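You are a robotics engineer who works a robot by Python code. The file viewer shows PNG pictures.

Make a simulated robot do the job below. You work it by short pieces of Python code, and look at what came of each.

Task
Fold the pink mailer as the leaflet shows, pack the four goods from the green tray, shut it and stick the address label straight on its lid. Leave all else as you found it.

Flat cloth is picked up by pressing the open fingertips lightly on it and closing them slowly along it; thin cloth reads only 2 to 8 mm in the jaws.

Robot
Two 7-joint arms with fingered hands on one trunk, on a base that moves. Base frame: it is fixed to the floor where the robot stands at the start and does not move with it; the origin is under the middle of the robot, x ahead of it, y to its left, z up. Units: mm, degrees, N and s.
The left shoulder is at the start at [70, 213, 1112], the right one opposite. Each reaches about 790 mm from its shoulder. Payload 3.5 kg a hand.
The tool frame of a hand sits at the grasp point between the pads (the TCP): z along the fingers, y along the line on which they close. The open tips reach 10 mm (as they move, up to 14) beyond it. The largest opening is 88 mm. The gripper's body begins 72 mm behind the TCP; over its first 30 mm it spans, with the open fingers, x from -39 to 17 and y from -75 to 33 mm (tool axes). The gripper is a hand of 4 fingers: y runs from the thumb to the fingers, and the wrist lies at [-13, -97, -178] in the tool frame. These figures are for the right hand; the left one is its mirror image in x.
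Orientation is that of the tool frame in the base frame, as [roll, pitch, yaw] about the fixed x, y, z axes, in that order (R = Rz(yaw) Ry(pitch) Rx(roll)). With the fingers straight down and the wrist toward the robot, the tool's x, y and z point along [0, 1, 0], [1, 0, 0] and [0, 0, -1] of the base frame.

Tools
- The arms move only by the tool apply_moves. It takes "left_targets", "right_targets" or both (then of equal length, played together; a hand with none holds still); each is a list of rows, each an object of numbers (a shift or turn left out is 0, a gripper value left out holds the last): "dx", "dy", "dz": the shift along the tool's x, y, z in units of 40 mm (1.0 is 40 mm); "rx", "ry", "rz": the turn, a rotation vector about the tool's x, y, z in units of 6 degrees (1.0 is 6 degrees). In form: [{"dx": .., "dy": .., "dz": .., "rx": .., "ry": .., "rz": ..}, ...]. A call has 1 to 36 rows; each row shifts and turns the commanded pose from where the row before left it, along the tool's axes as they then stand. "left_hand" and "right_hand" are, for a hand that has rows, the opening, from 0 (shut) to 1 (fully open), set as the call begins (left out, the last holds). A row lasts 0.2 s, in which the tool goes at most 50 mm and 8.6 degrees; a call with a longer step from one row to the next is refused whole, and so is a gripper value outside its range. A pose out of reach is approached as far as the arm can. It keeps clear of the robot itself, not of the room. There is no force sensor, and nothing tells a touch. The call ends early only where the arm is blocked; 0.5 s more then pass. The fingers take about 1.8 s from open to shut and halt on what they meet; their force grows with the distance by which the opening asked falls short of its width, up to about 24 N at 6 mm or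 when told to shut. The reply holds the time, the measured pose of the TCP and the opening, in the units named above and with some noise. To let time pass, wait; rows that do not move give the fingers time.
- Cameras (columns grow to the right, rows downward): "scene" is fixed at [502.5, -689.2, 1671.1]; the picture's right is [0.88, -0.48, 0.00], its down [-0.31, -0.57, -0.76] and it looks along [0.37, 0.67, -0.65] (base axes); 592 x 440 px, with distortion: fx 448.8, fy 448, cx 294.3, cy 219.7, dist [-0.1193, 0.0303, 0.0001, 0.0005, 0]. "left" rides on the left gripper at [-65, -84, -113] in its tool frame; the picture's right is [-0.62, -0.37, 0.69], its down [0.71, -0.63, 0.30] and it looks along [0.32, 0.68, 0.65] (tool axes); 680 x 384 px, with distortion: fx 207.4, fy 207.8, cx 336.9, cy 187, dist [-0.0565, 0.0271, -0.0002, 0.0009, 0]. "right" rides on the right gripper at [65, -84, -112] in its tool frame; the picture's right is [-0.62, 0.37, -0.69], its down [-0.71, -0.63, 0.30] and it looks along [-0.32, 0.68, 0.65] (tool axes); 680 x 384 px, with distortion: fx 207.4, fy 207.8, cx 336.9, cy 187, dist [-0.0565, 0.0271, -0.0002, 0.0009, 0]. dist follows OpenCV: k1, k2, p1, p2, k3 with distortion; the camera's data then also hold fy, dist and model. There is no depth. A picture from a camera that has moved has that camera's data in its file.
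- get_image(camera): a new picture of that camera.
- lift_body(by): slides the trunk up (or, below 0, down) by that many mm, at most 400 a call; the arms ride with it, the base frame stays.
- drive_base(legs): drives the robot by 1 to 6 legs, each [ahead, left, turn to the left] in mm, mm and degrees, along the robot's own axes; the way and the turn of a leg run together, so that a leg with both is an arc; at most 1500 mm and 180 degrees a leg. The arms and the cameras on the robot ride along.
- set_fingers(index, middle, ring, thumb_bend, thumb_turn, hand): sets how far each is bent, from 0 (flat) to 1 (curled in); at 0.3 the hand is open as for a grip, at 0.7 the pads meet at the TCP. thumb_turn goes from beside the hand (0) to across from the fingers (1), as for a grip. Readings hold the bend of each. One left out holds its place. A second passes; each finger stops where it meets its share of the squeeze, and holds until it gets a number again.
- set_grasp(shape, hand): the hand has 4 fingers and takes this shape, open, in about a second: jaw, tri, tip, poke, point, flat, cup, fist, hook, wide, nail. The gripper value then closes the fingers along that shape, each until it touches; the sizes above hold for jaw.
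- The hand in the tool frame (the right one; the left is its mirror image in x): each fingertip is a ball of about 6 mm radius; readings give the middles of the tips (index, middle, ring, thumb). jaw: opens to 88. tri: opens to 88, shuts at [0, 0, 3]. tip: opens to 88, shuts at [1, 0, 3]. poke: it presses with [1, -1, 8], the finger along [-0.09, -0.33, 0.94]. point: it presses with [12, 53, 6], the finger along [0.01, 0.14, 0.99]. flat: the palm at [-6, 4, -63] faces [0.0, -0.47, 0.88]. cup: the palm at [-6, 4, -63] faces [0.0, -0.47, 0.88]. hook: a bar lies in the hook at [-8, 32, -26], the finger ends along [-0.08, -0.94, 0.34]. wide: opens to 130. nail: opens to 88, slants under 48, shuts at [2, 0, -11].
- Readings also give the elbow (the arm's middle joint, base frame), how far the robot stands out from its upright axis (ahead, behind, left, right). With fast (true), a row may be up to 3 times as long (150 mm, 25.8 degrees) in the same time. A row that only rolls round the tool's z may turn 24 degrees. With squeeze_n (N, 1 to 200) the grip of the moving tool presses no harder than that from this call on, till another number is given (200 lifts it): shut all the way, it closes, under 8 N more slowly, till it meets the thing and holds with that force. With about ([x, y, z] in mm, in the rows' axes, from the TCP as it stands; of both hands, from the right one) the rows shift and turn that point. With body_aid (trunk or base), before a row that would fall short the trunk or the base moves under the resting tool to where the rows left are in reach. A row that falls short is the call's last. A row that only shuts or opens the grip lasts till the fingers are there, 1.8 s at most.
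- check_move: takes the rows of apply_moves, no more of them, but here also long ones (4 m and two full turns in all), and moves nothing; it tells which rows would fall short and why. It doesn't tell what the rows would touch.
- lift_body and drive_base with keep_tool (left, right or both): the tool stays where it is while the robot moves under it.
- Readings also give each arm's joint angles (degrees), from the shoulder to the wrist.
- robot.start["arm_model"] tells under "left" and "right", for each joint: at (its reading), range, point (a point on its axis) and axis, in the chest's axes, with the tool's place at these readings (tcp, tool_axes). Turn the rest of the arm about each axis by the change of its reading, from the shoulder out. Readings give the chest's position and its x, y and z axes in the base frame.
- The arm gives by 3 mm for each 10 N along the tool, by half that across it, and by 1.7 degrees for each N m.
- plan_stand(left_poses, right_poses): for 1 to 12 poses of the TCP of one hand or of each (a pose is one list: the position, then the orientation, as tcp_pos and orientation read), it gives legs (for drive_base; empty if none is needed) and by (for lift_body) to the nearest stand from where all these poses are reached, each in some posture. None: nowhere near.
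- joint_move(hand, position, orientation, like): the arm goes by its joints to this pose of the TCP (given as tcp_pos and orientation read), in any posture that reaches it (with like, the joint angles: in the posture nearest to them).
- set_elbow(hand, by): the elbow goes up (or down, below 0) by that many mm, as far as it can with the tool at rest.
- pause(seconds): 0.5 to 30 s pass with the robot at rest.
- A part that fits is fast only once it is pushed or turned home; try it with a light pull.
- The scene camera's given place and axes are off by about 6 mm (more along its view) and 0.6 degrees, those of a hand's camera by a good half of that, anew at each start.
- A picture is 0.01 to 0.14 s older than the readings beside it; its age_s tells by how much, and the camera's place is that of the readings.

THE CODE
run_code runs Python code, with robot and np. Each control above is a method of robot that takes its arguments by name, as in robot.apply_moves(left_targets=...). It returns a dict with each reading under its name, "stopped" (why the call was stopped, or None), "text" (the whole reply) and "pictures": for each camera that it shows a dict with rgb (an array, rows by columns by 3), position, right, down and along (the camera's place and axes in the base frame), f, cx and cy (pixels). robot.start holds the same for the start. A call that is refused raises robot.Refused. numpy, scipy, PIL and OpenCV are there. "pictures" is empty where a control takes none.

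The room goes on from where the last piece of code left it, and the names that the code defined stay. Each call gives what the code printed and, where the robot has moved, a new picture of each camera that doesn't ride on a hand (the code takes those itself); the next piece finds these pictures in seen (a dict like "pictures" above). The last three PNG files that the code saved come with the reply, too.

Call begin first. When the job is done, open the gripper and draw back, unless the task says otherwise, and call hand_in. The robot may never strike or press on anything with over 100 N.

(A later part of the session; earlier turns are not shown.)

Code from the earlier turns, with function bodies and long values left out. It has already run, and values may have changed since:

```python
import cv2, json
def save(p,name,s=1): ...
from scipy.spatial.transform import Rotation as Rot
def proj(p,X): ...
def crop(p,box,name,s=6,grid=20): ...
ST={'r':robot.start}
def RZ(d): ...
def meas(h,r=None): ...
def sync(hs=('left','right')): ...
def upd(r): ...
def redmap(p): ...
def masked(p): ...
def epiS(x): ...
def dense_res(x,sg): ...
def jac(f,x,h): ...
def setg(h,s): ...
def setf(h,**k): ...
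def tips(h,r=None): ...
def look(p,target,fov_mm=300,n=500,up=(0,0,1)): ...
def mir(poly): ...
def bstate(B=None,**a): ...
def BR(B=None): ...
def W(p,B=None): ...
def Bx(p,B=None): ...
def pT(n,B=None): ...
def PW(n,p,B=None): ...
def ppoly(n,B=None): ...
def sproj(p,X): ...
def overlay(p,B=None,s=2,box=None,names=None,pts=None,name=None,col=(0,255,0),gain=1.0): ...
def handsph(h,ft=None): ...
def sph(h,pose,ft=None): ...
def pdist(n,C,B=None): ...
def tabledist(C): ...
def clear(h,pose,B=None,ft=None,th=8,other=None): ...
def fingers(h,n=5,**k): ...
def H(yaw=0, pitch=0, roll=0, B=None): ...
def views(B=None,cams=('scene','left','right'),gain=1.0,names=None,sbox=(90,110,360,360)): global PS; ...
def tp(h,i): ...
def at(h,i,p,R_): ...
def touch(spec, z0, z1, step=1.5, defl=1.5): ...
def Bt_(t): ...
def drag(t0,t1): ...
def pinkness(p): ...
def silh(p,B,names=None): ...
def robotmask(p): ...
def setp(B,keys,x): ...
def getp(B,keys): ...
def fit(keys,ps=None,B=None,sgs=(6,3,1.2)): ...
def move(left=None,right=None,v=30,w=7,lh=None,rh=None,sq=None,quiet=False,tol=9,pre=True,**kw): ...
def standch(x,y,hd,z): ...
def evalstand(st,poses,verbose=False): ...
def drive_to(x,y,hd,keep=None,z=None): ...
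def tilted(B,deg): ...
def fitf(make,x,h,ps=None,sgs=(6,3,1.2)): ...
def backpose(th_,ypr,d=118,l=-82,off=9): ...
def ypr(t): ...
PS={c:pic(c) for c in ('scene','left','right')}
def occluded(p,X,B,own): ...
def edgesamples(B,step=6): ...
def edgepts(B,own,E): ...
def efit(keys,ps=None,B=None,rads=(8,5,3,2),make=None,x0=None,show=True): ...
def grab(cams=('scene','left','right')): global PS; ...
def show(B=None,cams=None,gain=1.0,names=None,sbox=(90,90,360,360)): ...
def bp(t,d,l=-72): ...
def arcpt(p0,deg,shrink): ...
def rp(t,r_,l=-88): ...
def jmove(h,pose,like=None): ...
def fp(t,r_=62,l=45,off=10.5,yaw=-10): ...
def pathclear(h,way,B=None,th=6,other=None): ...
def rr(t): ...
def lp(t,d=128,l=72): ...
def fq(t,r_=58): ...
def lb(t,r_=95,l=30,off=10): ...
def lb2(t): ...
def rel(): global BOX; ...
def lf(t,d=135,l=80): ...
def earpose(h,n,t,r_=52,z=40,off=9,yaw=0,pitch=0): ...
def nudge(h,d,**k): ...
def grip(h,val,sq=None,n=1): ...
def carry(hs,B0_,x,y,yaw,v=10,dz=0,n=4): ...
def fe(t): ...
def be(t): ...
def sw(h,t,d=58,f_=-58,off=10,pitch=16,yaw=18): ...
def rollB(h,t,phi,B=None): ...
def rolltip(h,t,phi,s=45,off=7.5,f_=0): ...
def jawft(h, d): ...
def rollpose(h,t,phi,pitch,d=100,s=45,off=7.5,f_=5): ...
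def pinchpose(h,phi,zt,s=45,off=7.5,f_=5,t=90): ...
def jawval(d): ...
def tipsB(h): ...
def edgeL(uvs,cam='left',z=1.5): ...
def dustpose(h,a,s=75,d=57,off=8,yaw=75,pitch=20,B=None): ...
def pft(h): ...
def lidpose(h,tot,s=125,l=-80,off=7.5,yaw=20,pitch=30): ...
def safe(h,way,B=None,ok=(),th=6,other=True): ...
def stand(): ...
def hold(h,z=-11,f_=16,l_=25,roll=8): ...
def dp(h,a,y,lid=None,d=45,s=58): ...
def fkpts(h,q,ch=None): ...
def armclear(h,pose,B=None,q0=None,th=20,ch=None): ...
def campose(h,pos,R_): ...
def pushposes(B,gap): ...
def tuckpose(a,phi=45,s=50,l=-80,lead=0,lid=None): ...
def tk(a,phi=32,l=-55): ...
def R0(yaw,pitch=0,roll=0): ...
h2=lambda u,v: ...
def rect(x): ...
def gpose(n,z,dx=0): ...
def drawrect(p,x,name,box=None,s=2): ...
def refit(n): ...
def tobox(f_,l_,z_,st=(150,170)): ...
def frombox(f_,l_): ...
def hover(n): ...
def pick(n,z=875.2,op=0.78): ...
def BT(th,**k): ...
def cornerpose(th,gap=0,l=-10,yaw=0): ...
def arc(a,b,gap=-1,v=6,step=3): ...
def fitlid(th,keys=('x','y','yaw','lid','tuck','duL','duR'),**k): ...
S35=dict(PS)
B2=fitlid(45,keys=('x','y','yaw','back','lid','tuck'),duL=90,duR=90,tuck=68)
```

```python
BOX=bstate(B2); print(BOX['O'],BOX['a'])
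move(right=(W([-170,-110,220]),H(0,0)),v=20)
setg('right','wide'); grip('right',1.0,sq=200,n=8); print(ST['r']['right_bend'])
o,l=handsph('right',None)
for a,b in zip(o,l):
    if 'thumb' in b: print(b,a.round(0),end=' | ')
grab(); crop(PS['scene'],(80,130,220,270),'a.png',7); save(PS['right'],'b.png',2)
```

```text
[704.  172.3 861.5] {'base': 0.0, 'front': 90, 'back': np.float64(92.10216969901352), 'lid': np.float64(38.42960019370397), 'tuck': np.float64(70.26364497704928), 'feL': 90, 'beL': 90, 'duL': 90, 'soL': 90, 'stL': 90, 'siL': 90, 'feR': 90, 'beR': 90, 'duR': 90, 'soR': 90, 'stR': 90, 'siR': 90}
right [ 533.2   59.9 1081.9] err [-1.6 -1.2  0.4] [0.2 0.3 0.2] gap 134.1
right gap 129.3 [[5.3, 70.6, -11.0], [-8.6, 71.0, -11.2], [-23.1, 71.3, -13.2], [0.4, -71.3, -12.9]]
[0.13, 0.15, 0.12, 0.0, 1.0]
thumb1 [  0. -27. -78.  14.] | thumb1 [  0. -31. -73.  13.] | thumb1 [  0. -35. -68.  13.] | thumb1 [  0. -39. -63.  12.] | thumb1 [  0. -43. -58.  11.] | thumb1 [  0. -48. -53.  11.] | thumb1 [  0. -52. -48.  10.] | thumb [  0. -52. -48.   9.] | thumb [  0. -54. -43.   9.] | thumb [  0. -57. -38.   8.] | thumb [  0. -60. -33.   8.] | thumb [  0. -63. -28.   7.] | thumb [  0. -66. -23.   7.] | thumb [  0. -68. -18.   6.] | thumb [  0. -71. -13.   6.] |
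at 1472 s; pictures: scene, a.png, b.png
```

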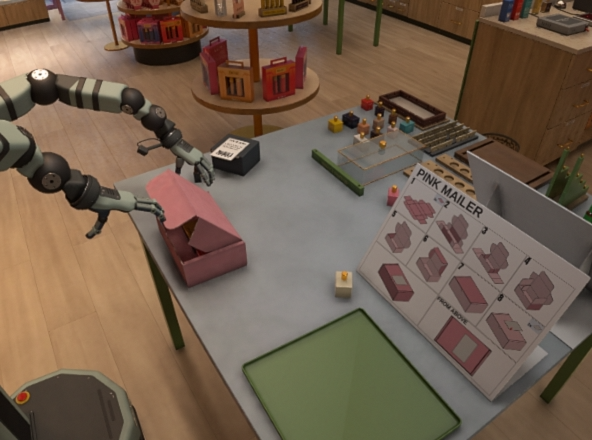

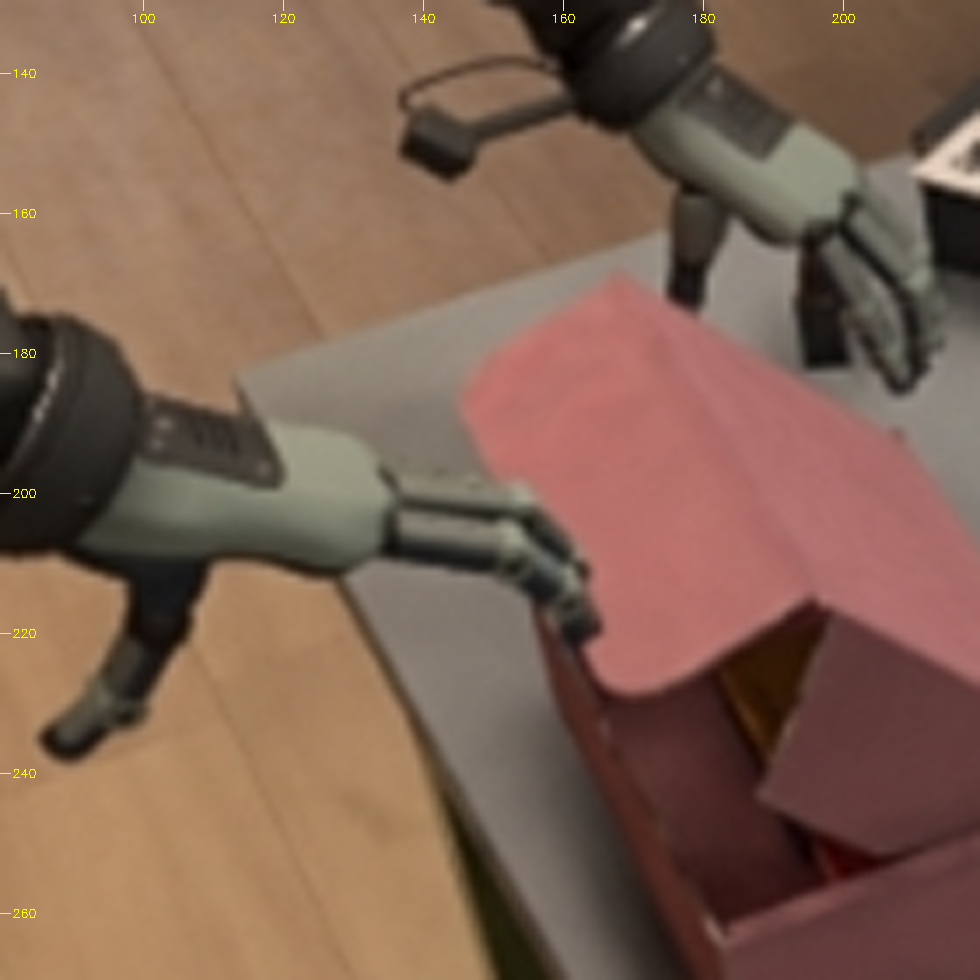

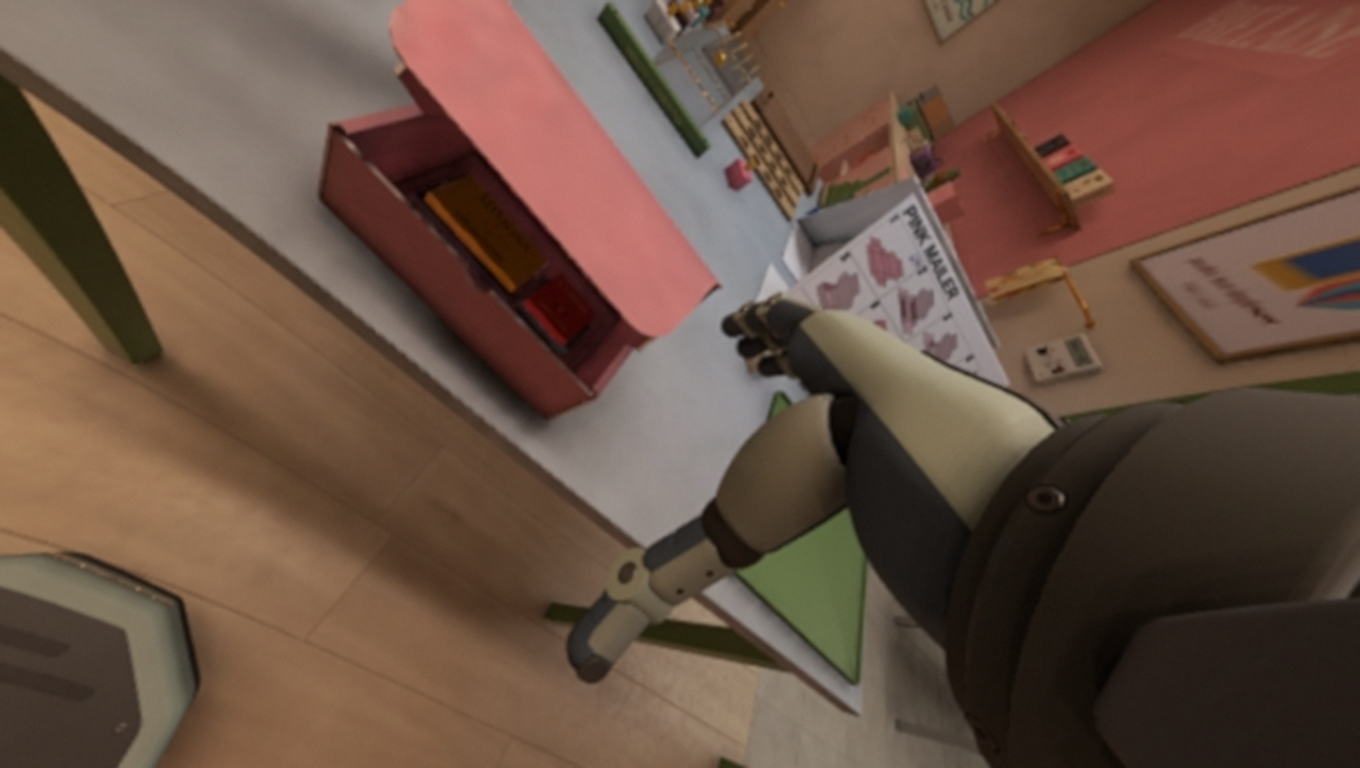

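```python
def ray(p,uv):
    K=np.array([[p['f'],0,p['cx']],[0,p.get('fy',p['f']),p['cy']],[0,0,1.]]); u=cv2.undistortPoints(np.array([[uv]],float),K,np.array(p['dist'],float))[0,0]
    d=u[0]*np.array(p['right'])+u[1]*np.array(p['down'])+np.array(p['along']); return np.array(p['position'],float),d/np.linalg.norm(d)
p=PS['right']; P_,R_=meas('right')
for nm,uv in dict(tip=(591,655),ip=(637,588),mcp=(735,533),base=(810,430)).items():
    o,d=ray(p,np.array(uv)/2); o=R_.T@(o-P_); d=R_.T@d; print(nm,(o-d*o[0]/d[0]).round(1))
TH=np.array([0.4,-71.3,-12.9])
def BTT(th,ph,back=90): return bstate(BOX,back=back,lid=180-th-back,tuck=ph)
def thpose(th,ph,d=42,gap=0,l=0,off=-32,back=90):
    B=BTT(th,ph,back); sg=ph-th
    return at('right',TH,PW('tuck',[304+d,l,-1.5-6.5-gap],B),H(0,sg+off))
PATH=[(49.5,70),(44,72),(39,77),(35,85),(32,95),(31,103),(27,103),(24,102),(21,101)]
for off in (-45,-35):
  for th,ph in PATH:
    ps=thpose(th,ph,off=off); B=BTT(th,ph); print(off,th,ph,Bx(ps[0]).round(),'tip',Bx(PW('tuck',[373,0,-1.5],B)).round(1)[[0,2]],clear('right',ps,B,th=12))
```

```text
tip [  0.  -70.2 -14.7]
ip [  0.  -52.7 -20.9]
mcp [  0.  -37.8 -48.4]
base [  0.   -7.5 -63.5]
-45 49.5 70 [ -2.  -0. 143.] tip [-84.3 168.8] {'lid': ('thumb1', 7.9), 'tuck': ('thumb', 0.4)}
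-45 44 72 [ -6.  -0. 136.] tip [-91.1 150.7] {'lid': ('thumb1', 7.9), 'tuck': ('thumb', 0.4)}
-45 39 77 [ -7.  -0. 131.] tip [-93.3 130.8] {'lid': ('thumb1', 8.0), 'tuck': ('thumb', 0.4)}
-45 35 85 [ -5.  -0. 130.] tip [-89.7 112. ] {'lid': ('thumb1', 8.1), 'tuck': ('thumb', 0.4)}
-45 32 95 [ -3.  -0. 133.] tip [-81.2  96.6] {'lid': ('thumb1', 8.2), 'tuck': ('thumb', 0.4)}
-45 31 103 [ -1.  -0. 139.] tip [-72.6  90.1] {'lid': ('thumb1', 8.3), 'tuck': ('thumb', 0.4)}
-45 27 103 [ -5.  -0. 133.] tip [-73.   79.6] {'lid': ('thumb1', 8.3), 'tuck': ('thumb', 0.4)}
-45 24 102 [ -8.  -0. 128.] tip [-74.  72.] {'lid': ('thumb1', 8.3), 'tuck': ('thumb', 0.4)}
-45 21 101 [-11.  -0. 122.] tip [-74.6  64.3] {'front': ('thumb', 9.3), 'lid': ('thumb1', 8.3), 'tuck': ('thumb', 0.4)}
-35 49.5 70 [  5.  -0. 154.] tip [-84.3 168.8] {'tuck': ('thumb', 0.4)}
-35 44 72 [ -1.  -0. 148.] tip [-91.1 150.7] {'tuck': ('thumb', 0.4)}
-35 39 77 [ -4.  -0. 143.] tip [-93.3 130.8] {'tuck': ('thumb', 0.4)}
-35 35 85 [ -5.  -0. 143.] tip [-89.7 112. ] {'tuck': ('thumb', 0.4)}
-35 32 95 [ -6.  -0. 146.] tip [-81.2  96.6] {'tuck': ('thumb', 0.4)}
-35 31 103 [ -6.  -0. 150.] tip [-72.6  90.1] {'tuck': ('thumb', 0.4)}
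-35 27 103 [-11.  -0. 144.] tip [-73.   79.6] {'tuck': ('thumb', 0.4)}
-35 24 102 [-14.  -0. 139.] tip [-74.  72.] {'tuck': ('thumb', 0.4)}
-35 21 101 [-17.  -0. 133.] tip [-74.6  64.3] {'front': ('thumb', 9.3), 'tuck': ('thumb', 0.4)}
at 1472 s; pictures: none, as the robot has not moved
```

```python
fingers('right',thumb_bend=0.22,thumb_turn=1,index=0.1,middle=0.1,ring=0.1)
robot.pause(seconds=0.6); upd(robot.pause(seconds=0.5)); print(ST['r']['right_bend'],ST['r']['right_fingertips'])
grab(('scene','right')); crop(PS['scene'],(80,170,180,260),'a.png',10); crop(PS['right'],(260,170,460,360),'b.png',5)
p=PS['right']; print(proj(p,tips('right')[3]))
```

```text
right [0.09, 0.1, 0.1, 0.2, 1.0] [[8.3, 72.4, -10.5], [-8.7, 76.6, -5.7], [-25.9, 72.9, -12.4], [-1.5, -55.3, -1.7]]
[0.09, 0.1, 0.1, 0.2, 1.0] [[8.3, 72.4, -10.5], [-8.7, 76.6, -5.7], [-25.9, 72.9, -12.4], [-1.5, -55.3, -1.7]]
[297.6 298.2]
at 1480 s; pictures: scene, a.png, b.png
```

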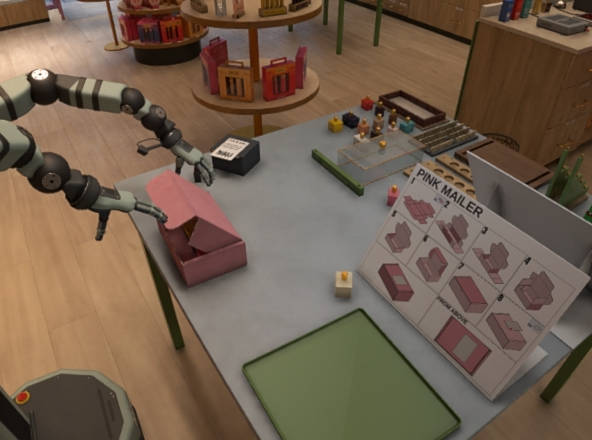

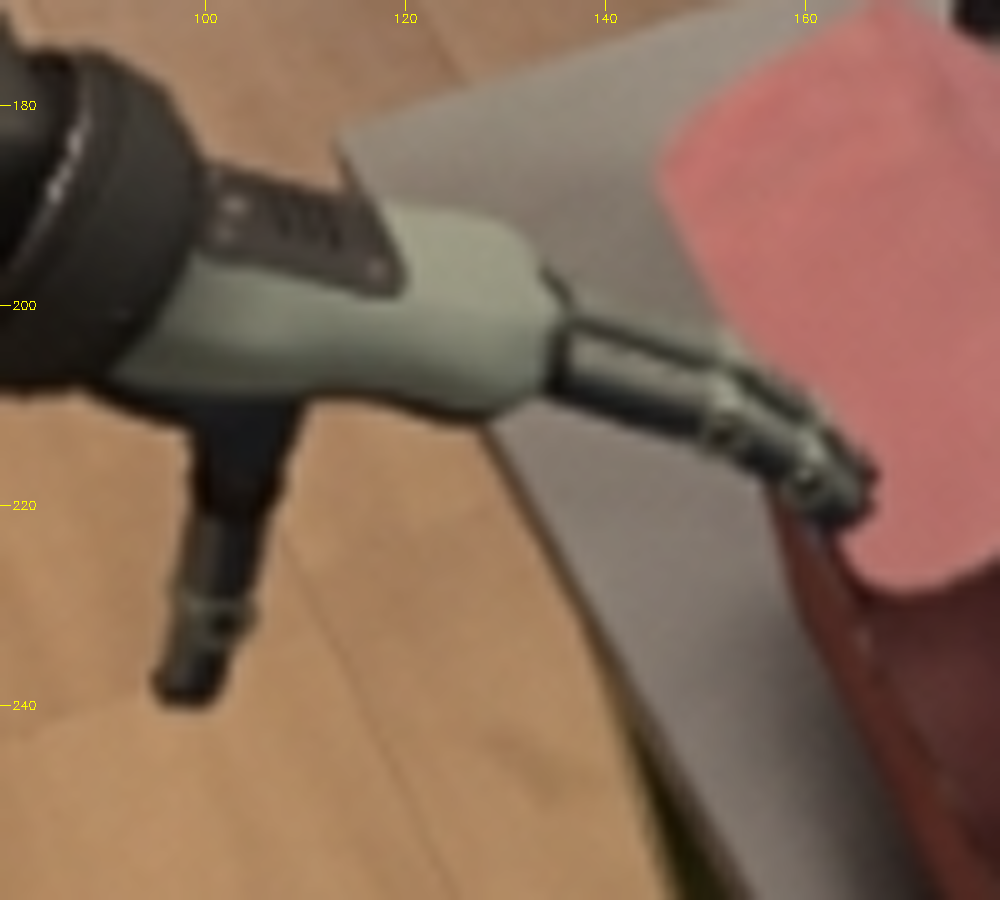

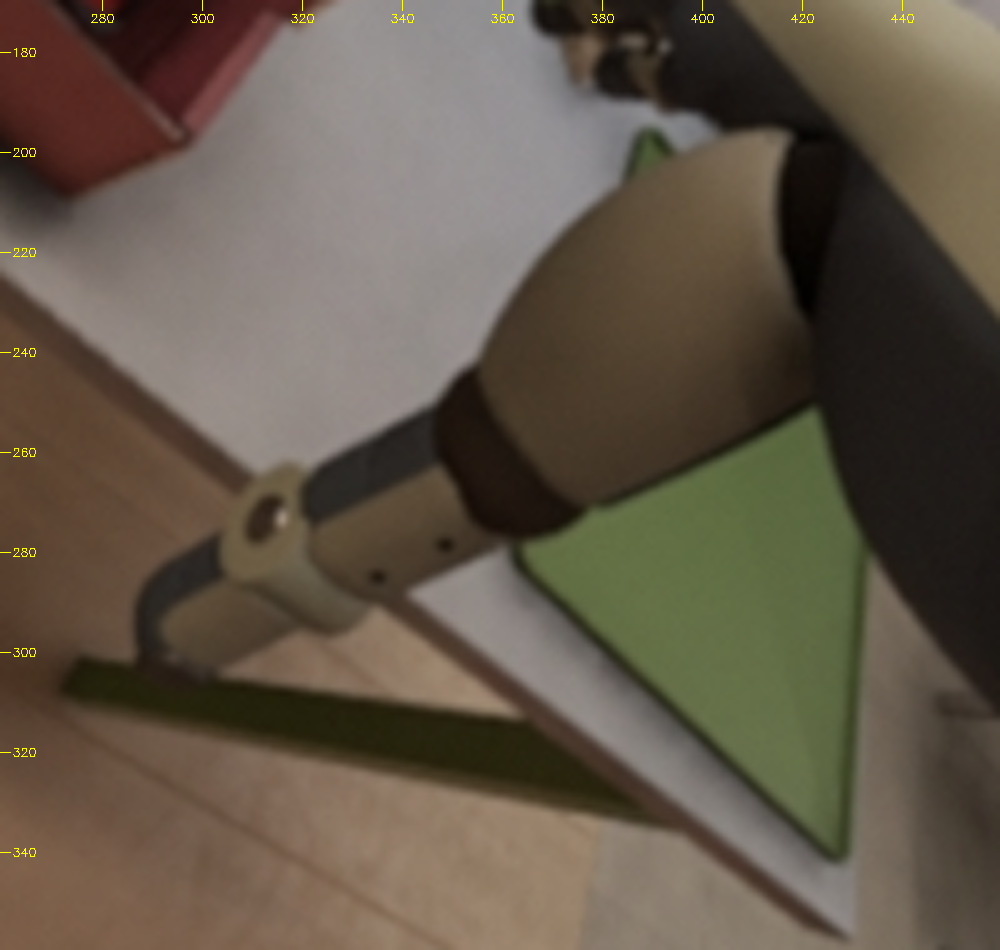

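```python
P_,R_=meas('right')
for nm,uv in dict(tip=(297,297),ip=(319,282),mcp=(362,262)).items():
    o,d=ray(p,np.array(uv)); o=R_.T@(o-P_); d=R_.T@d; print(nm,(o-d*o[0]/d[0]).round(1))
TH=tp('right',3)
def thpose(th,ph,d=42,gap=0,l=0,off=-38,back=90,yaw=0):
    B=BTT(th,ph,back); sg=ph-th
    return at('right',TH,PW('tuck',[304+d,l,-1.5-6.5-gap],B),H(0,sg+off)@Rot.from_rotvec(np.radians(yaw)*np.array([0,np.cos(np.radians(52)),np.sin(np.radians(52))])).as_matrix())
def backpose(gap=0,z=55,roll=20,yaw=-90,l=0,pitch=0):
    R_=H(yaw,pitch,roll); ft=np.array(ST['r']['left_fingertips'])
    X=(ft@R_.T); Xb=X@RZ(BOX['yaw']); c=(Xb[0]+Xb[3])/2; c[0]=Xb[:,0].min()
    return (W(np.array([78.5+6.5+gap,l,z])-c),R_)
for roll in (20,-20):
    ps=backpose(roll=roll); print(roll,clear('left',ps,BOX,th=12),[Bx(ps[0]+ps[1]@t).round() for t in np.array(ST['r']['left_fingertips'])],Bx(ps[0]+ps[1]@[13,-97,-178]).round())
print(ST['r']['left_bend'])
```

```text
tip [  0.  -55.3  -3. ]
ip [  0.  -45.9 -16.7]
mcp [  0.  -34.9 -43.8]
20 {'back': ('index', -8.0), 'lid': ('cam', -10.7), 'duL': ('cam', 0.9)} [array([ 85., -51.,  54.]), array([100., -50.,  58.]), array([111., -52.,  65.]), array([90., 51., 56.])] [ 41.  96. 229.]
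-20 {'back': ('index', 2.4), 'lid': ('index', 8.8)} [array([ 85., -51.,  55.]), array([ 99., -50.,  49.]), array([112., -52.,  48.]), array([90., 51., 55.])] [164.  96. 218.]
[0.3, 0.3, 0.3, 0.34, 0.97]
at 1480 s; pictures: none, as the robot has not moved
```

```python
res=[]
for yawb,pb in ((-90,0),):
  bp=backpose(roll=-18,yaw=yawb+2.5,pitch=pb)
  for x in (150,185,215):
    for y in (150,220,290):
      for hd in (0,-15):
        for z in (1130,1200):
            st=(x,y,hd,z); w=evalstand(st,[('left',bp)]); w2=evalstand(st,[('right',thpose(*q)) for q in (PATH[0],PATH[3],PATH[-1])])
            res.append((min(w,w2),round(w),round(w2),st))
for r in sorted(res,reverse=True)[:10]: print(r)
print([Bx(bp[0]+bp[1]@t).round(1) for t in np.array(ST['r']['left_fingertips'])])
evalstand(sorted(res,reverse=True)[0][3],[('left',bp)]+[('right',thpose(*q)) for q in (PATH[0],PATH[3],PATH[-1])],verbose=True)
```

```text
(np.float64(2.689101861572734), 6, 3, (185, 290, -15, 1130))
(np.float64(-2.6349065020141977), 22, -3, (185, 220, -15, 1130))
(np.float64(-3.8998354292792032), -4, 1, (150, 220, -15, 1130))
(np.float64(-5.644360847989475), 25, -6, (215, 290, -15, 1130))
(np.float64(-5.948018324170297), -2, -6, (185, 290, -15, 1200))
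(np.float64(-10.106516616897828), -10, 1, (150, 220, -15, 1200))
(np.float64(-11.932264429348573), 16, -12, (185, 220, -15, 1200))
(np.float64(-12.862731903386557), 37, -13, (215, 220, -15, 1130))
(np.float64(-13.702671100684015), 29, -14, (185, 150, -15, 1130))
(np.float64(-15.469638451102398), -3, -15, (150, 150, -15, 1200))
[array([ 85. , -50.9,  55.4]), array([ 99.5, -49.7,  49.8]), array([112.5, -50.4,  48.8]), array([85.9, 50.9, 54.6])]
left [ 95.5   2.2  45.6  25.8  16.4 -72.2 -77.9] 0.0 6
right [136.9  -5.   46.   79.9  41.6 -35.2 -13.8] 0.0 18
right [142.5   2.1  48.  113.8  37.7  14.    2.9] 0.0 25
right [134.2 -20.3  42.1 126.6  73.3  59.   56.8] 0.0 3
at 1480 s; pictures: none, as the robot has not moved
```

```python
res=[]
bp=backpose(roll=-9,yaw=-87,l=52,z=58); print(clear('left',bp,BOX,th=14),[Bx(bp[0]+bp[1]@t).round(1) for t in np.array(ST['r']['left_fingertips'])])
for x in (130,160,190):
    for y in (150,210,270):
      for hd in (5,-8,-20):
        for z in (1080,1150):
            st=(x,y,hd,z); w=evalstand(st,[('left',bp)])
            if w<5: continue
            w2=evalstand(st,[('right',thpose(*q,l=40)) for q in (PATH[0],PATH[3],PATH[-1])])
            res.append((round(min(w,w2)),round(w),round(w2),st))
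for r in sorted(res,reverse=True)[:10]: print(r)
evalstand(sorted(res,reverse=True)[0][3],[('left',bp)]+[('right',thpose(*q,l=40)) for q in (PATH[0],PATH[3],PATH[-1])],verbose=True)
```

```text
{'back': ('index', 2.5), 'lid': ('index', 4.3), 'beL': ('thumb', 10.9), 'duL': ('thumb', 10.0), 'soL': ('thumb', 11.7), 'stL': ('thumb', 11.5), 'siL': ('thumb', 7.8)} [array([85. ,  1.1, 58. ]), array([100.1,   2.4,  54.8]), array([113.2,   1.9,  55.7]), array([ 85.1, 102.9,  58. ])]
(1, 41, 1, (190, 270, -20, 1080))
(1, 26, 1, (190, 270, -8, 1080))
(1, 17, 1, (160, 210, -8, 1080))
(1, 6, 1, (160, 270, -8, 1080))
(-2, 33, -2, (190, 210, -8, 1080))
(-2, 33, -2, (160, 270, -20, 1150))
(-3, 46, -3, (190, 270, -20, 1150))
(-8, 34, -8, (160, 270, -20, 1080))
(-8, 15, -8, (160, 210, -8, 1150))
(-10, 6, -10, (190, 150, 5, 1080))
left [111.9  32.2  59.7  66.2  43.2 -47.4 -99.4] 0.0 41
right [142.3 -20.6  45.5  65.1  35.7 -50.3  -7.7] 0.0 2
right [152.5 -12.   52.5 103.4  33.3  -0.2   9.7] 0.0 11
right [144.  -22.   57.7 119.6  65.5  46.   41.6] 0.0 1
at 1480 s; pictures: none, as the robot has not moved
```

```python
res=[]
for st in [(160,210,-8,1080),(160,270,-20,1150),(160,270,-15,1100),(175,240,-12,1100),(140,230,-15,1080)]:
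    w=evalstand(st,[('left',bp)])
    for yw in (-30,-18,18):
        w2=evalstand(st,[('right',thpose(*q,l=35,yaw=yw)) for q in (PATH[0],PATH[3],PATH[-1])])
        res.append((round(min(w,w2)),round(w),round(w2),st,yw))
for r in sorted(res,reverse=True)[:8]: print(r)
b=sorted(res,reverse=True)[0]
evalstand(b[3],[('left',bp)]+[('right',thpose(*q,l=35,yaw=b[4])) for q in (PATH[0],PATH[3],PATH[-1])],verbose=True)
for th,ph in PATH:
    ps=thpose(th,ph,l=35,yaw=b[4]); print(th,ph,clear('right',ps,BTT(th,ph),th=14,other=(bp,None)),Bx(ps[0]+ps[1]@[65,-84,-112]).round(),Bx(ps[0]+ps[1]@tp('right',1)).round())
```

```text
(5, 25, 5, (160, 270, -15, 1100), 18)
(2, 33, 2, (160, 270, -20, 1150), 18)
(1, 31, 1, (175, 240, -12, 1100), 18)
(1, 25, 1, (160, 270, -15, 1100), -18)
(1, 25, 1, (160, 270, -15, 1100), -30)
(1, 17, 1, (160, 210, -8, 1080), 18)
(1, 17, 1, (160, 210, -8, 1080), -18)
(-1, 31, -1, (175, 240, -12, 1100), -18)
left [106.1  16.1  50.3  45.   30.5 -60.5 -95.5] 0.0 25
right [136.4 -12.2  45.9  67.5  43.6 -43.3   2.7] 0.0 11
right [143.5  -2.9  50.3 105.4  38.3   7.1  21.3] 0.0 20
right [138.  -18.2  46.6 120.1  62.1  52.8  58.8] 0.0 5
49.5 70 {'tuck': ('thumb', 0.4), 'hand': ('index', 'palm', 25.3)} [-38.  84. 305.] [ 59.  -5. 146.]
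44 72 {'tuck': ('thumb', 0.4)} [-63.  84. 291.] [ 54.  -5. 147.]
39 77 {'tuck': ('thumb', 0.4)} [-90.  84. 274.] [ 50.  -5. 152.]
35 85 {'tuck': ('thumb', 0.4)} [-117.   84.  253.] [ 46.  -5. 163.]
32 95 {'tuck': ('thumb', 0.4)} [-139.   84.  228.] [ 40.  -5. 176.]
31 103 {'tuck': ('thumb', 0.4)} [-150.   84.  211.] [ 34.  -5. 188.]
27 103 {'tuck': ('thumb', 0.4)} [-159.   84.  194.] [ 27.  -5. 185.]
24 102 {'tuck': ('thumb', 0.4)} [-164.   84.  184.] [ 22.  -5. 180.]
21 101 {'front': ('thumb', 9.3), 'tuck': ('thumb', 0.4)} [-168.   84.  173.] [ 18.  -5. 176.]
at 1480 s; pictures: none, as the robot has not moved
```

```python
move(right=(W([-140,-60,215]),H(10,0)),v=20)
drive_to(152,268,-15,keep='both',z=1110)
bp=backpose(roll=-10,yaw=-87,l=48,z=58,gap=12)
way=[(W([110,170,130]),H(-70,0,-5)),(bp[0]+[10,30,45],bp[1]),bp]
print(safe('left',way,th=6)); print([armclear('left',w_)[:2] for w_ in way])
move(left=way,v=18)
grab(); B1=efit(['x','y','yaw'],B=BOX,rads=(4,2)); show(B1); print(tipsB('left'))
```

```text
right [ 563.   107.8 1075. ] err [-1.4 -3.5 -1.5] [-0.1  0.7  0.3] gap 112.8
 [150.5, 263.1, -15.0] [155.4, 267.5, 1109.6] [('left', array([-0.4, -1.6,  0.4])), ('right', array([-1.3, -1.2, -0.2]))]
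{}
[({}, array([118.,  33.,  52.,  56.,  42., -51., -97.])), ({}, array([104.,  12.,  39.,  26.,  11., -79., -81.])), ({}, array([101.,  10.,  42.,  30.,  15., -71., -84.]))]
left [804.8 220.4 922.6] err [1.3 0.1 1.9] [ 0.2 -0.1  0.1] gap 81.1
x=704.1(0.2) y=172.5(0.2) yaw=0.5(0.1) n 817 med 0.49
[array([98.4, -2.7, 59.8]), array([113.5,  -1.4,  56.3]), array([126.5,  -1.9,  57.1]), array([98.3, 99. , 60.1])]
at 1496 s; pictures: scene, a.png, b.png, c.png
```

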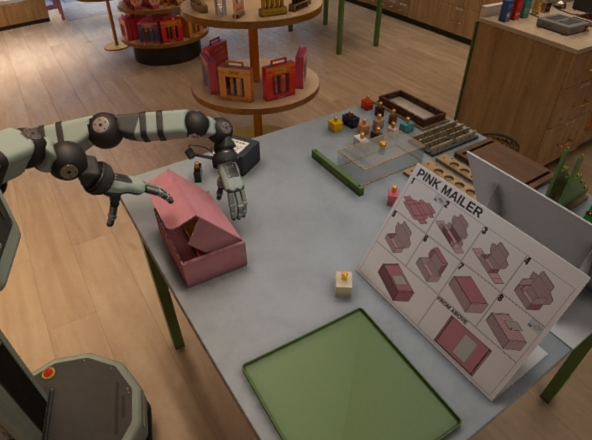

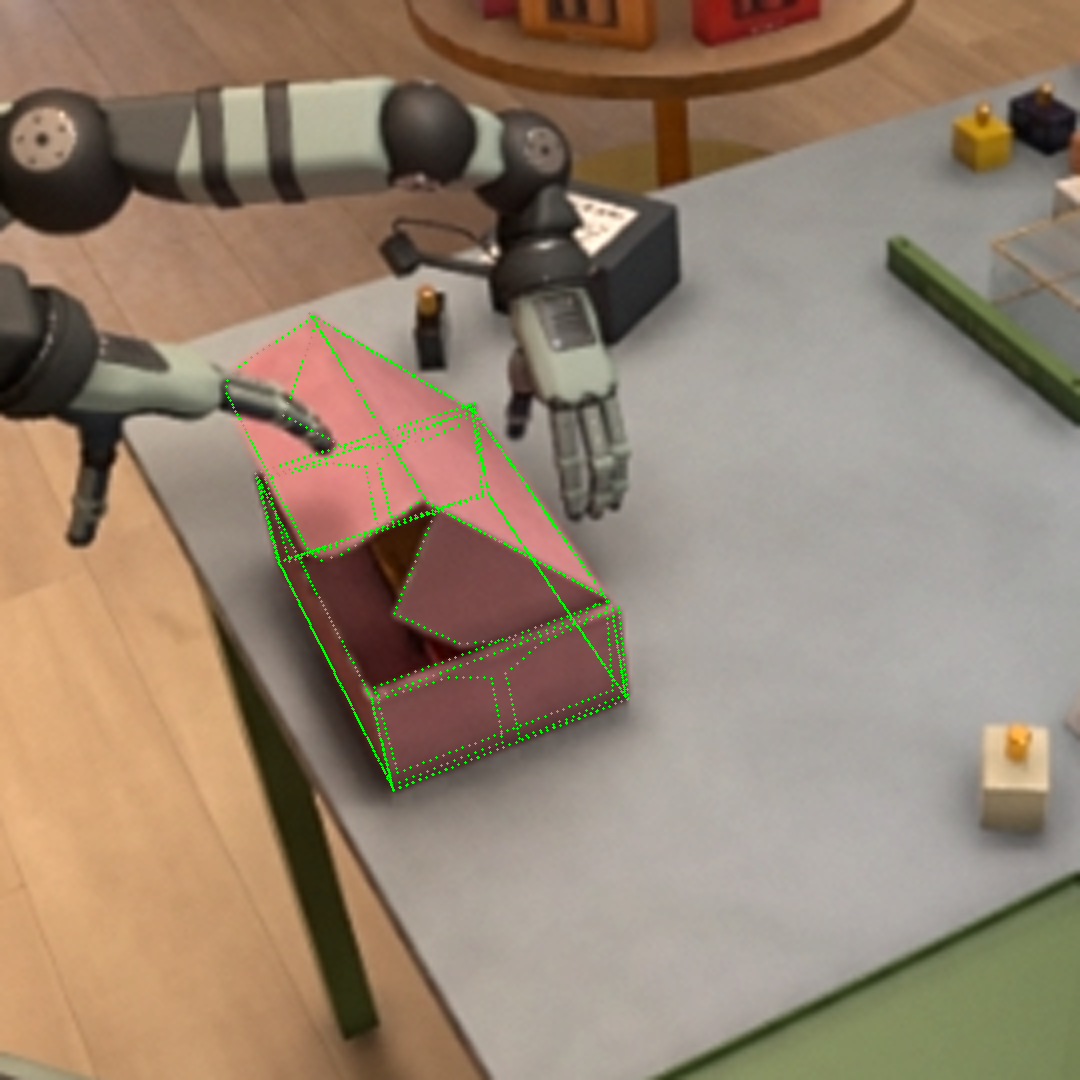

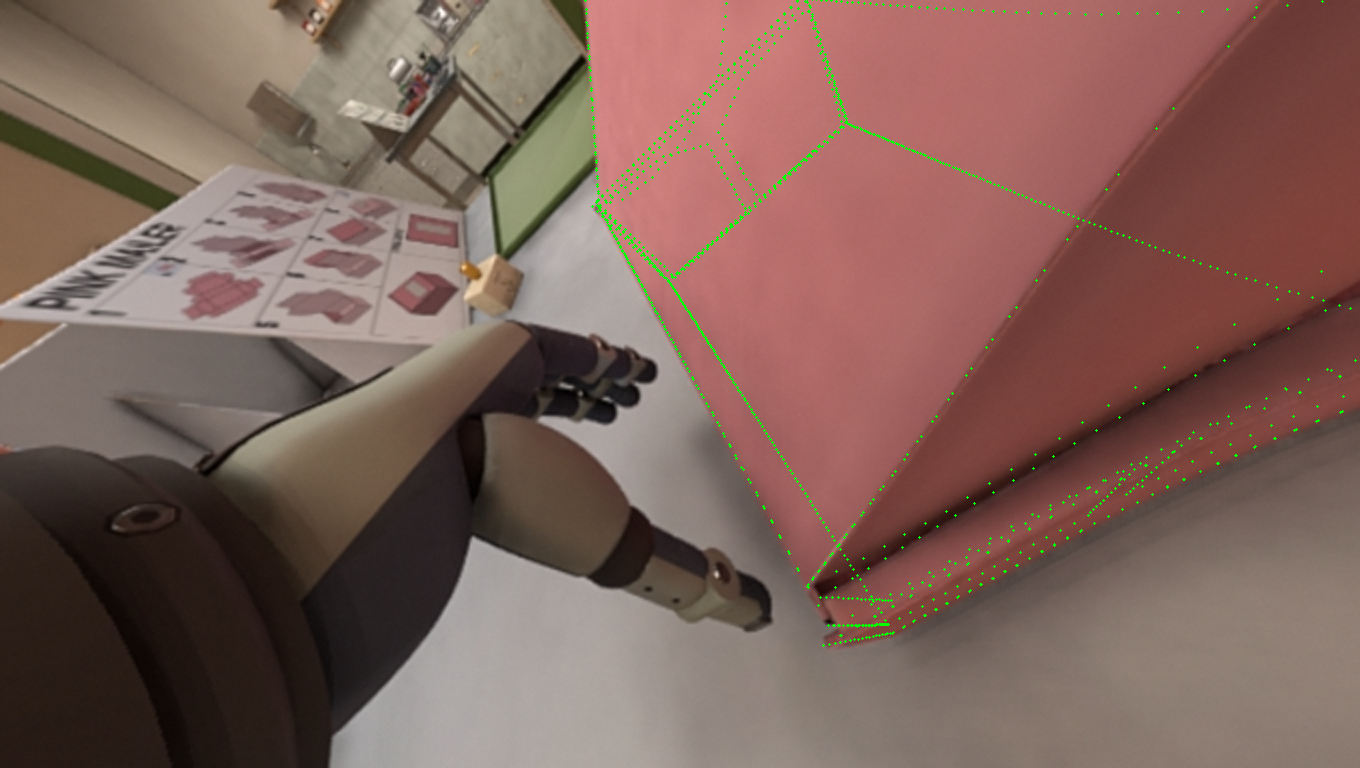

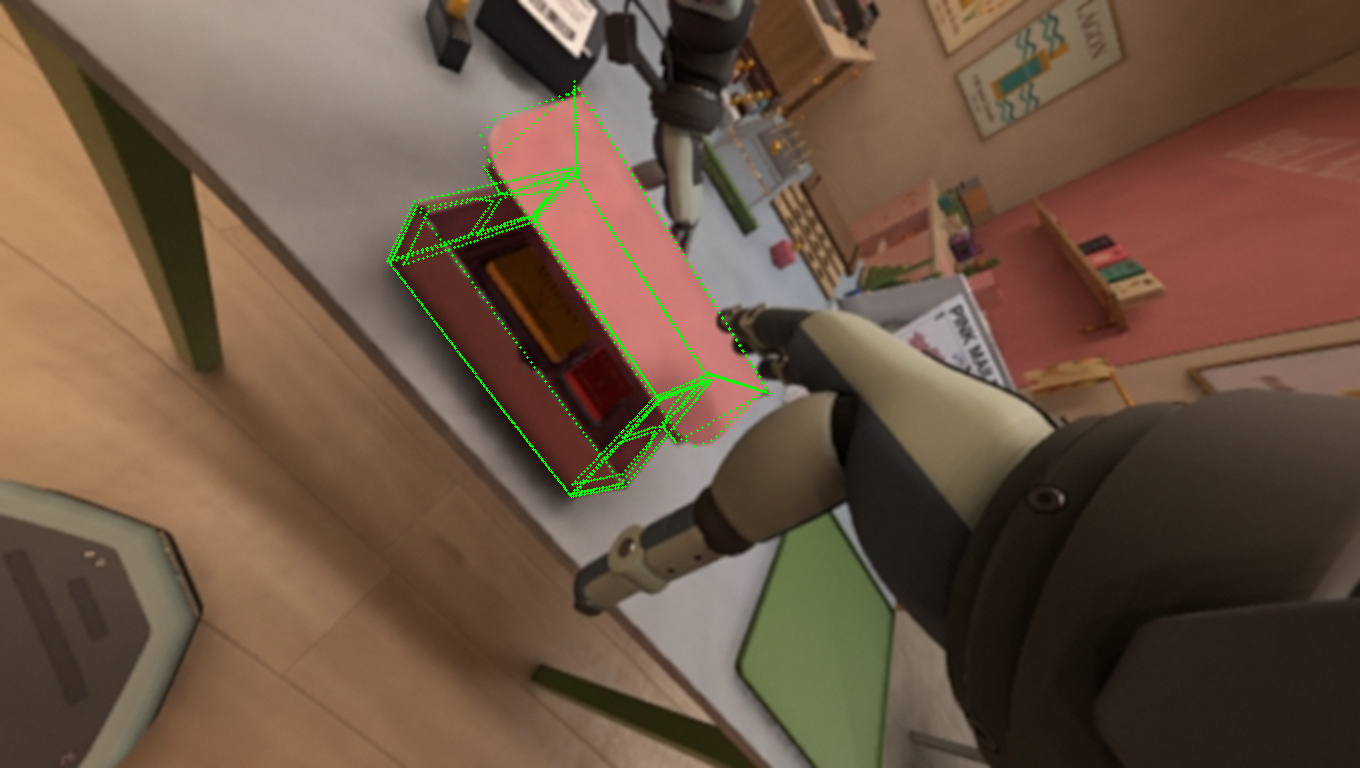

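```python
nudge('left',RZ(BOX['yaw'])@[-13,0,0],v=5); print(tipsB('left'))
TP=lambda th,ph,**k: thpose(th,ph,**{**dict(l=30,yaw=18,d=41),**k})
p0=TP(49.5,70,gap=7,back=92)
way=[(p0[0]+[-25,0,50],p0[1]),p0]
print(safe('right',way,th=5)); 
move(right=way[0],v=18); sync(['right']); move(right=p0,v=8)
grab(); show(BOX); print(tipsB('right'))
```

```text
left [792.3 220.9 921.4] err [1.8 0.7 0.7] [ 0.2 -0.2  0.2] gap 81.1
[array([86. , -2.2, 58.5]), array([101. ,  -0.8,  55.1]), array([114.1,  -1.3,  55.9]), array([85.7, 99.6, 58.9])]
{}
right [ 664.7  189.  1082.9] err [ 0.7 -1.5 -1. ] [-0.  -0.   0.3] gap 112.8
right [ 688.4  191.1 1035.3] err [-0.6  0.6  1.4] [-0.1  0.   0. ] gap 112.8
[array([ 56.3,   7.2, 161.9]), array([ 53.9,  -9.1, 154.2]), array([ 47.4, -25.8, 159.9]), array([-66.1,  30.7, 192.6])]
at 1507 s; pictures: scene, a.png, b.png, c.png
```

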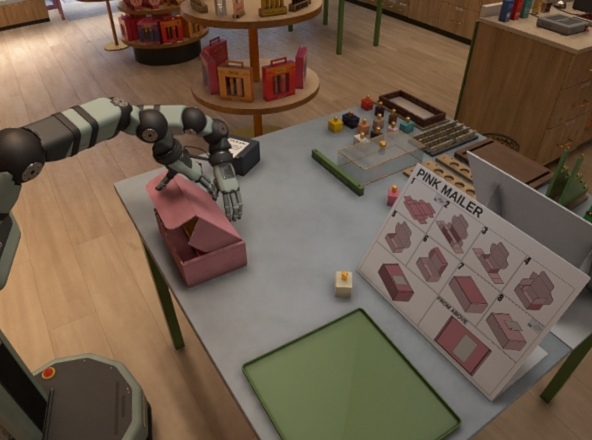

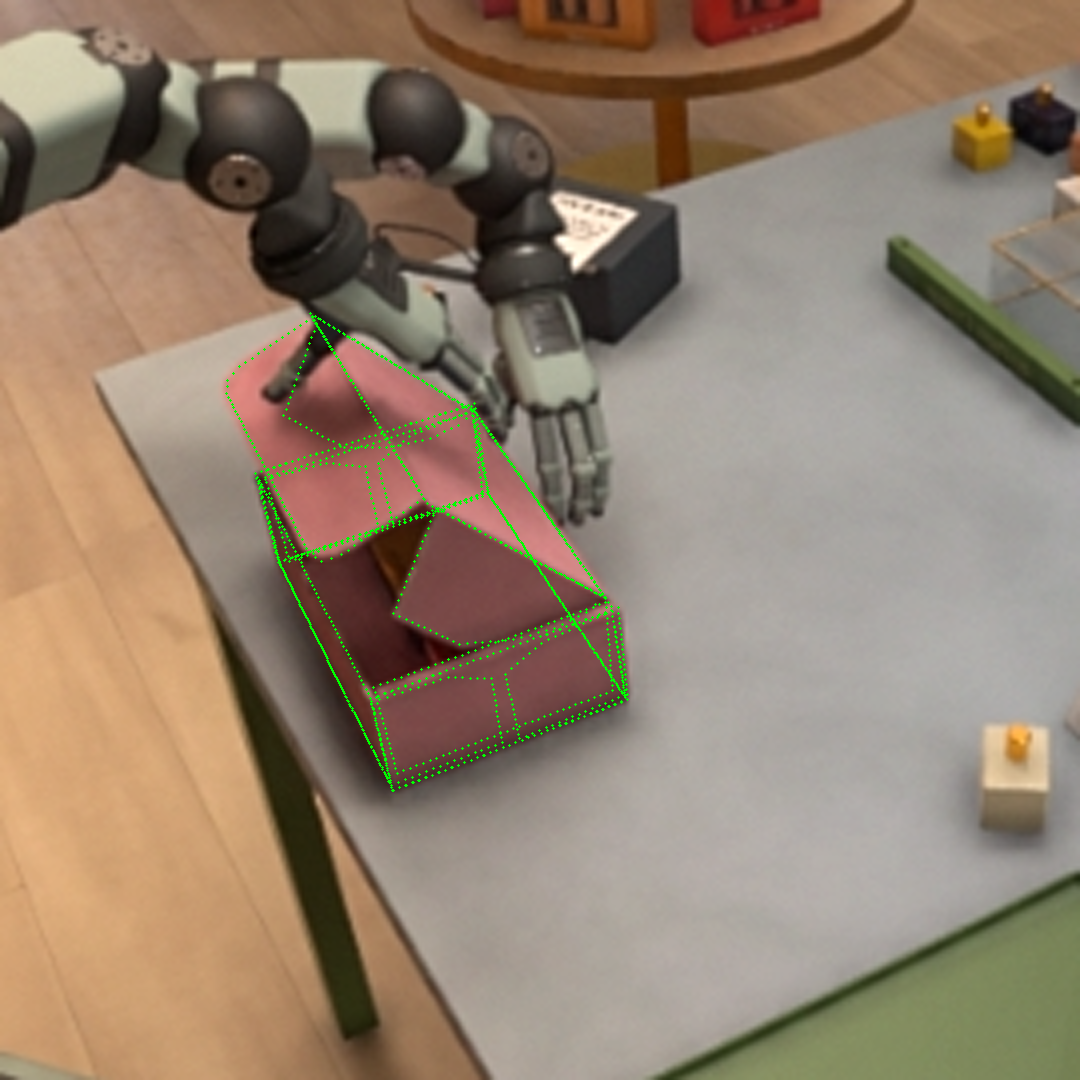

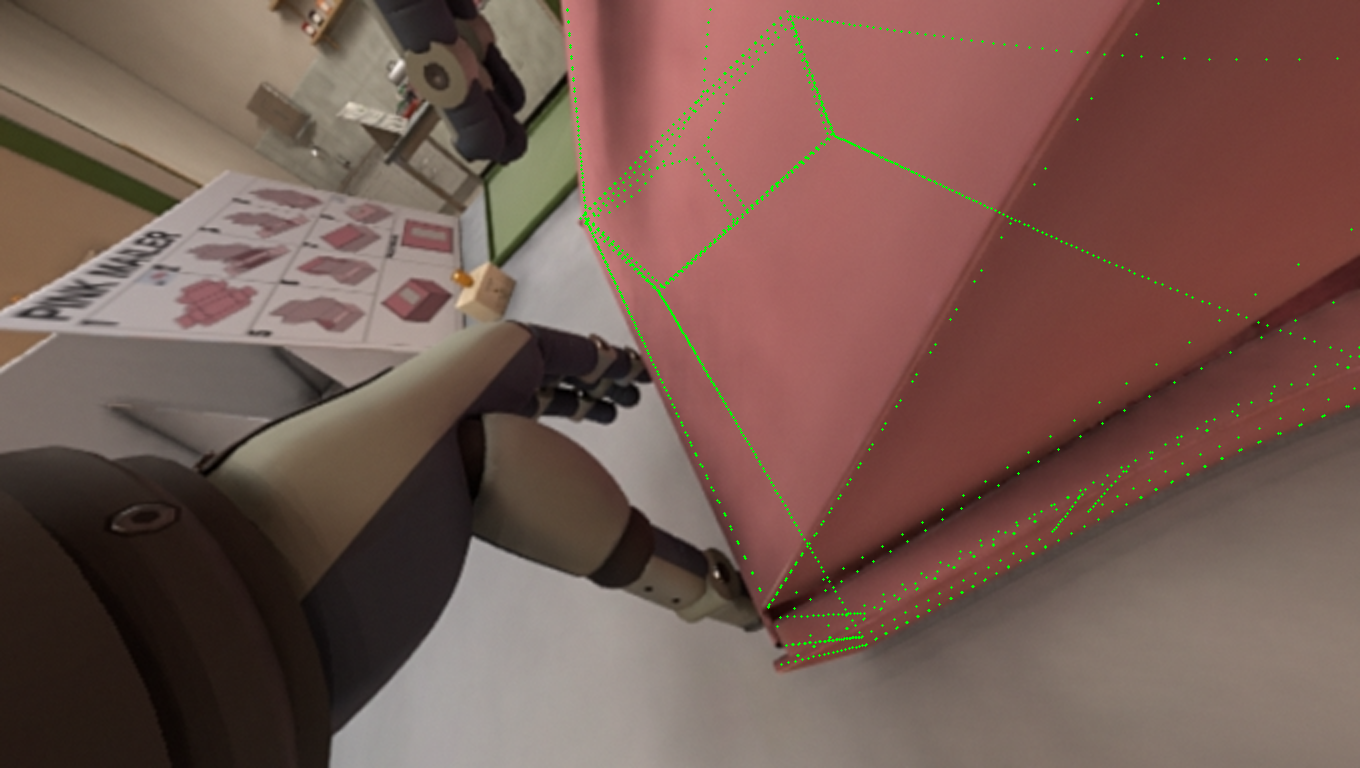

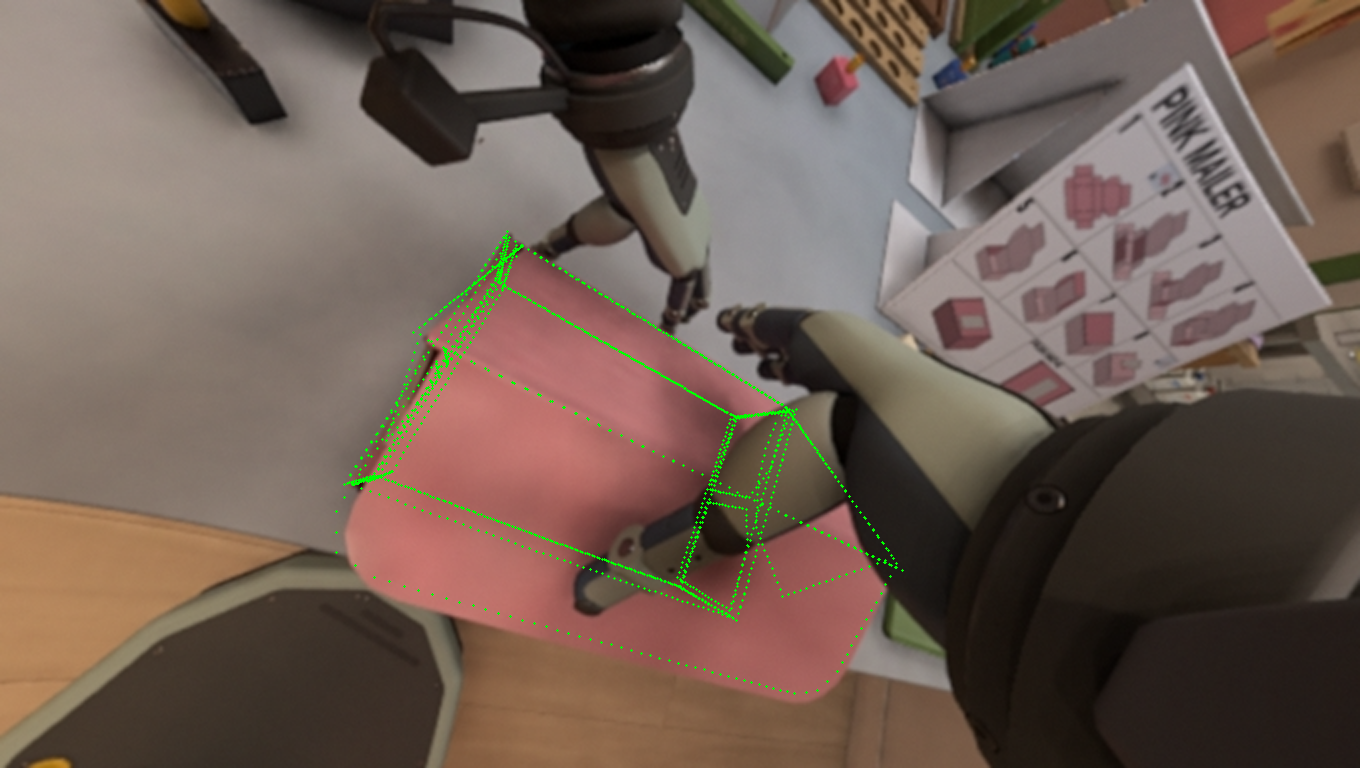

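```python
def tpath(pts,n=3):
    out=[]
    for a,b in zip(pts[:-1],pts[1:]):
        for t in np.linspace(0,1,n+1)[1:]:
            th,ph,bk=np.array(a)*(1-t)+np.array(b)*t; out.append(TP(th,ph,back=bk))
    return out
def fitT(th,ph,bk=90,cams=('scene','right','left')):
    grab(); B=efit(['x','y','yaw','back','lid','tuck'],B=BTT(th,ph,bk),rads=(6,4,3,2)); print('theta',round(180-B['a']['back']-B['a']['lid'],1),'tip',Bx(PW('tuck',[373,0,-1.5],B),B).round(1))
    show(B,cams=cams,names=['base','front','back','lid','tuck','soL','soR','duL','duR'])
    t=tips('right')[3]; R_,o=pT('tuck',B); print('thumb on tuck',((t-o)@R_-[304,0,0]).round(1),ST['r']['right_bend'],ST['r']['left_bend'],tipsB('left')[::3]); return B
move(right=[TP(49.5,70,back=92)]+tpath([(49.5,70,92),(44,72,91.5),(39,77,91),(36,86,90)]),v=4,w=2.5)
B1=fitT(36,84)
```

```text
right [ 680.1  190.1 1012.6] err [-1.9 -0.3  2.8] [ 0.3  0.1 -0.2] gap 117.6
x=703.8(0.4) y=173.6(0.2) yaw=0.2(0.1) back=89.6(0.4) lid=53.2(0.6) tuck=74.2(0.9) n 602 med 0.49
theta 37.2 tip [-96.4  -0.  128.1]
thumb on tuck [44.4 41.3 -6. ] [0.09, 0.1, 0.1, 0.19, 0.94] [0.3, 0.3, 0.3, 0.34, 0.97] [array([86. , -2.2, 58.4]), array([85.9, 99.5, 58.6])]
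at 1515 s; pictures: scene, a.png, b.png, c.png
```

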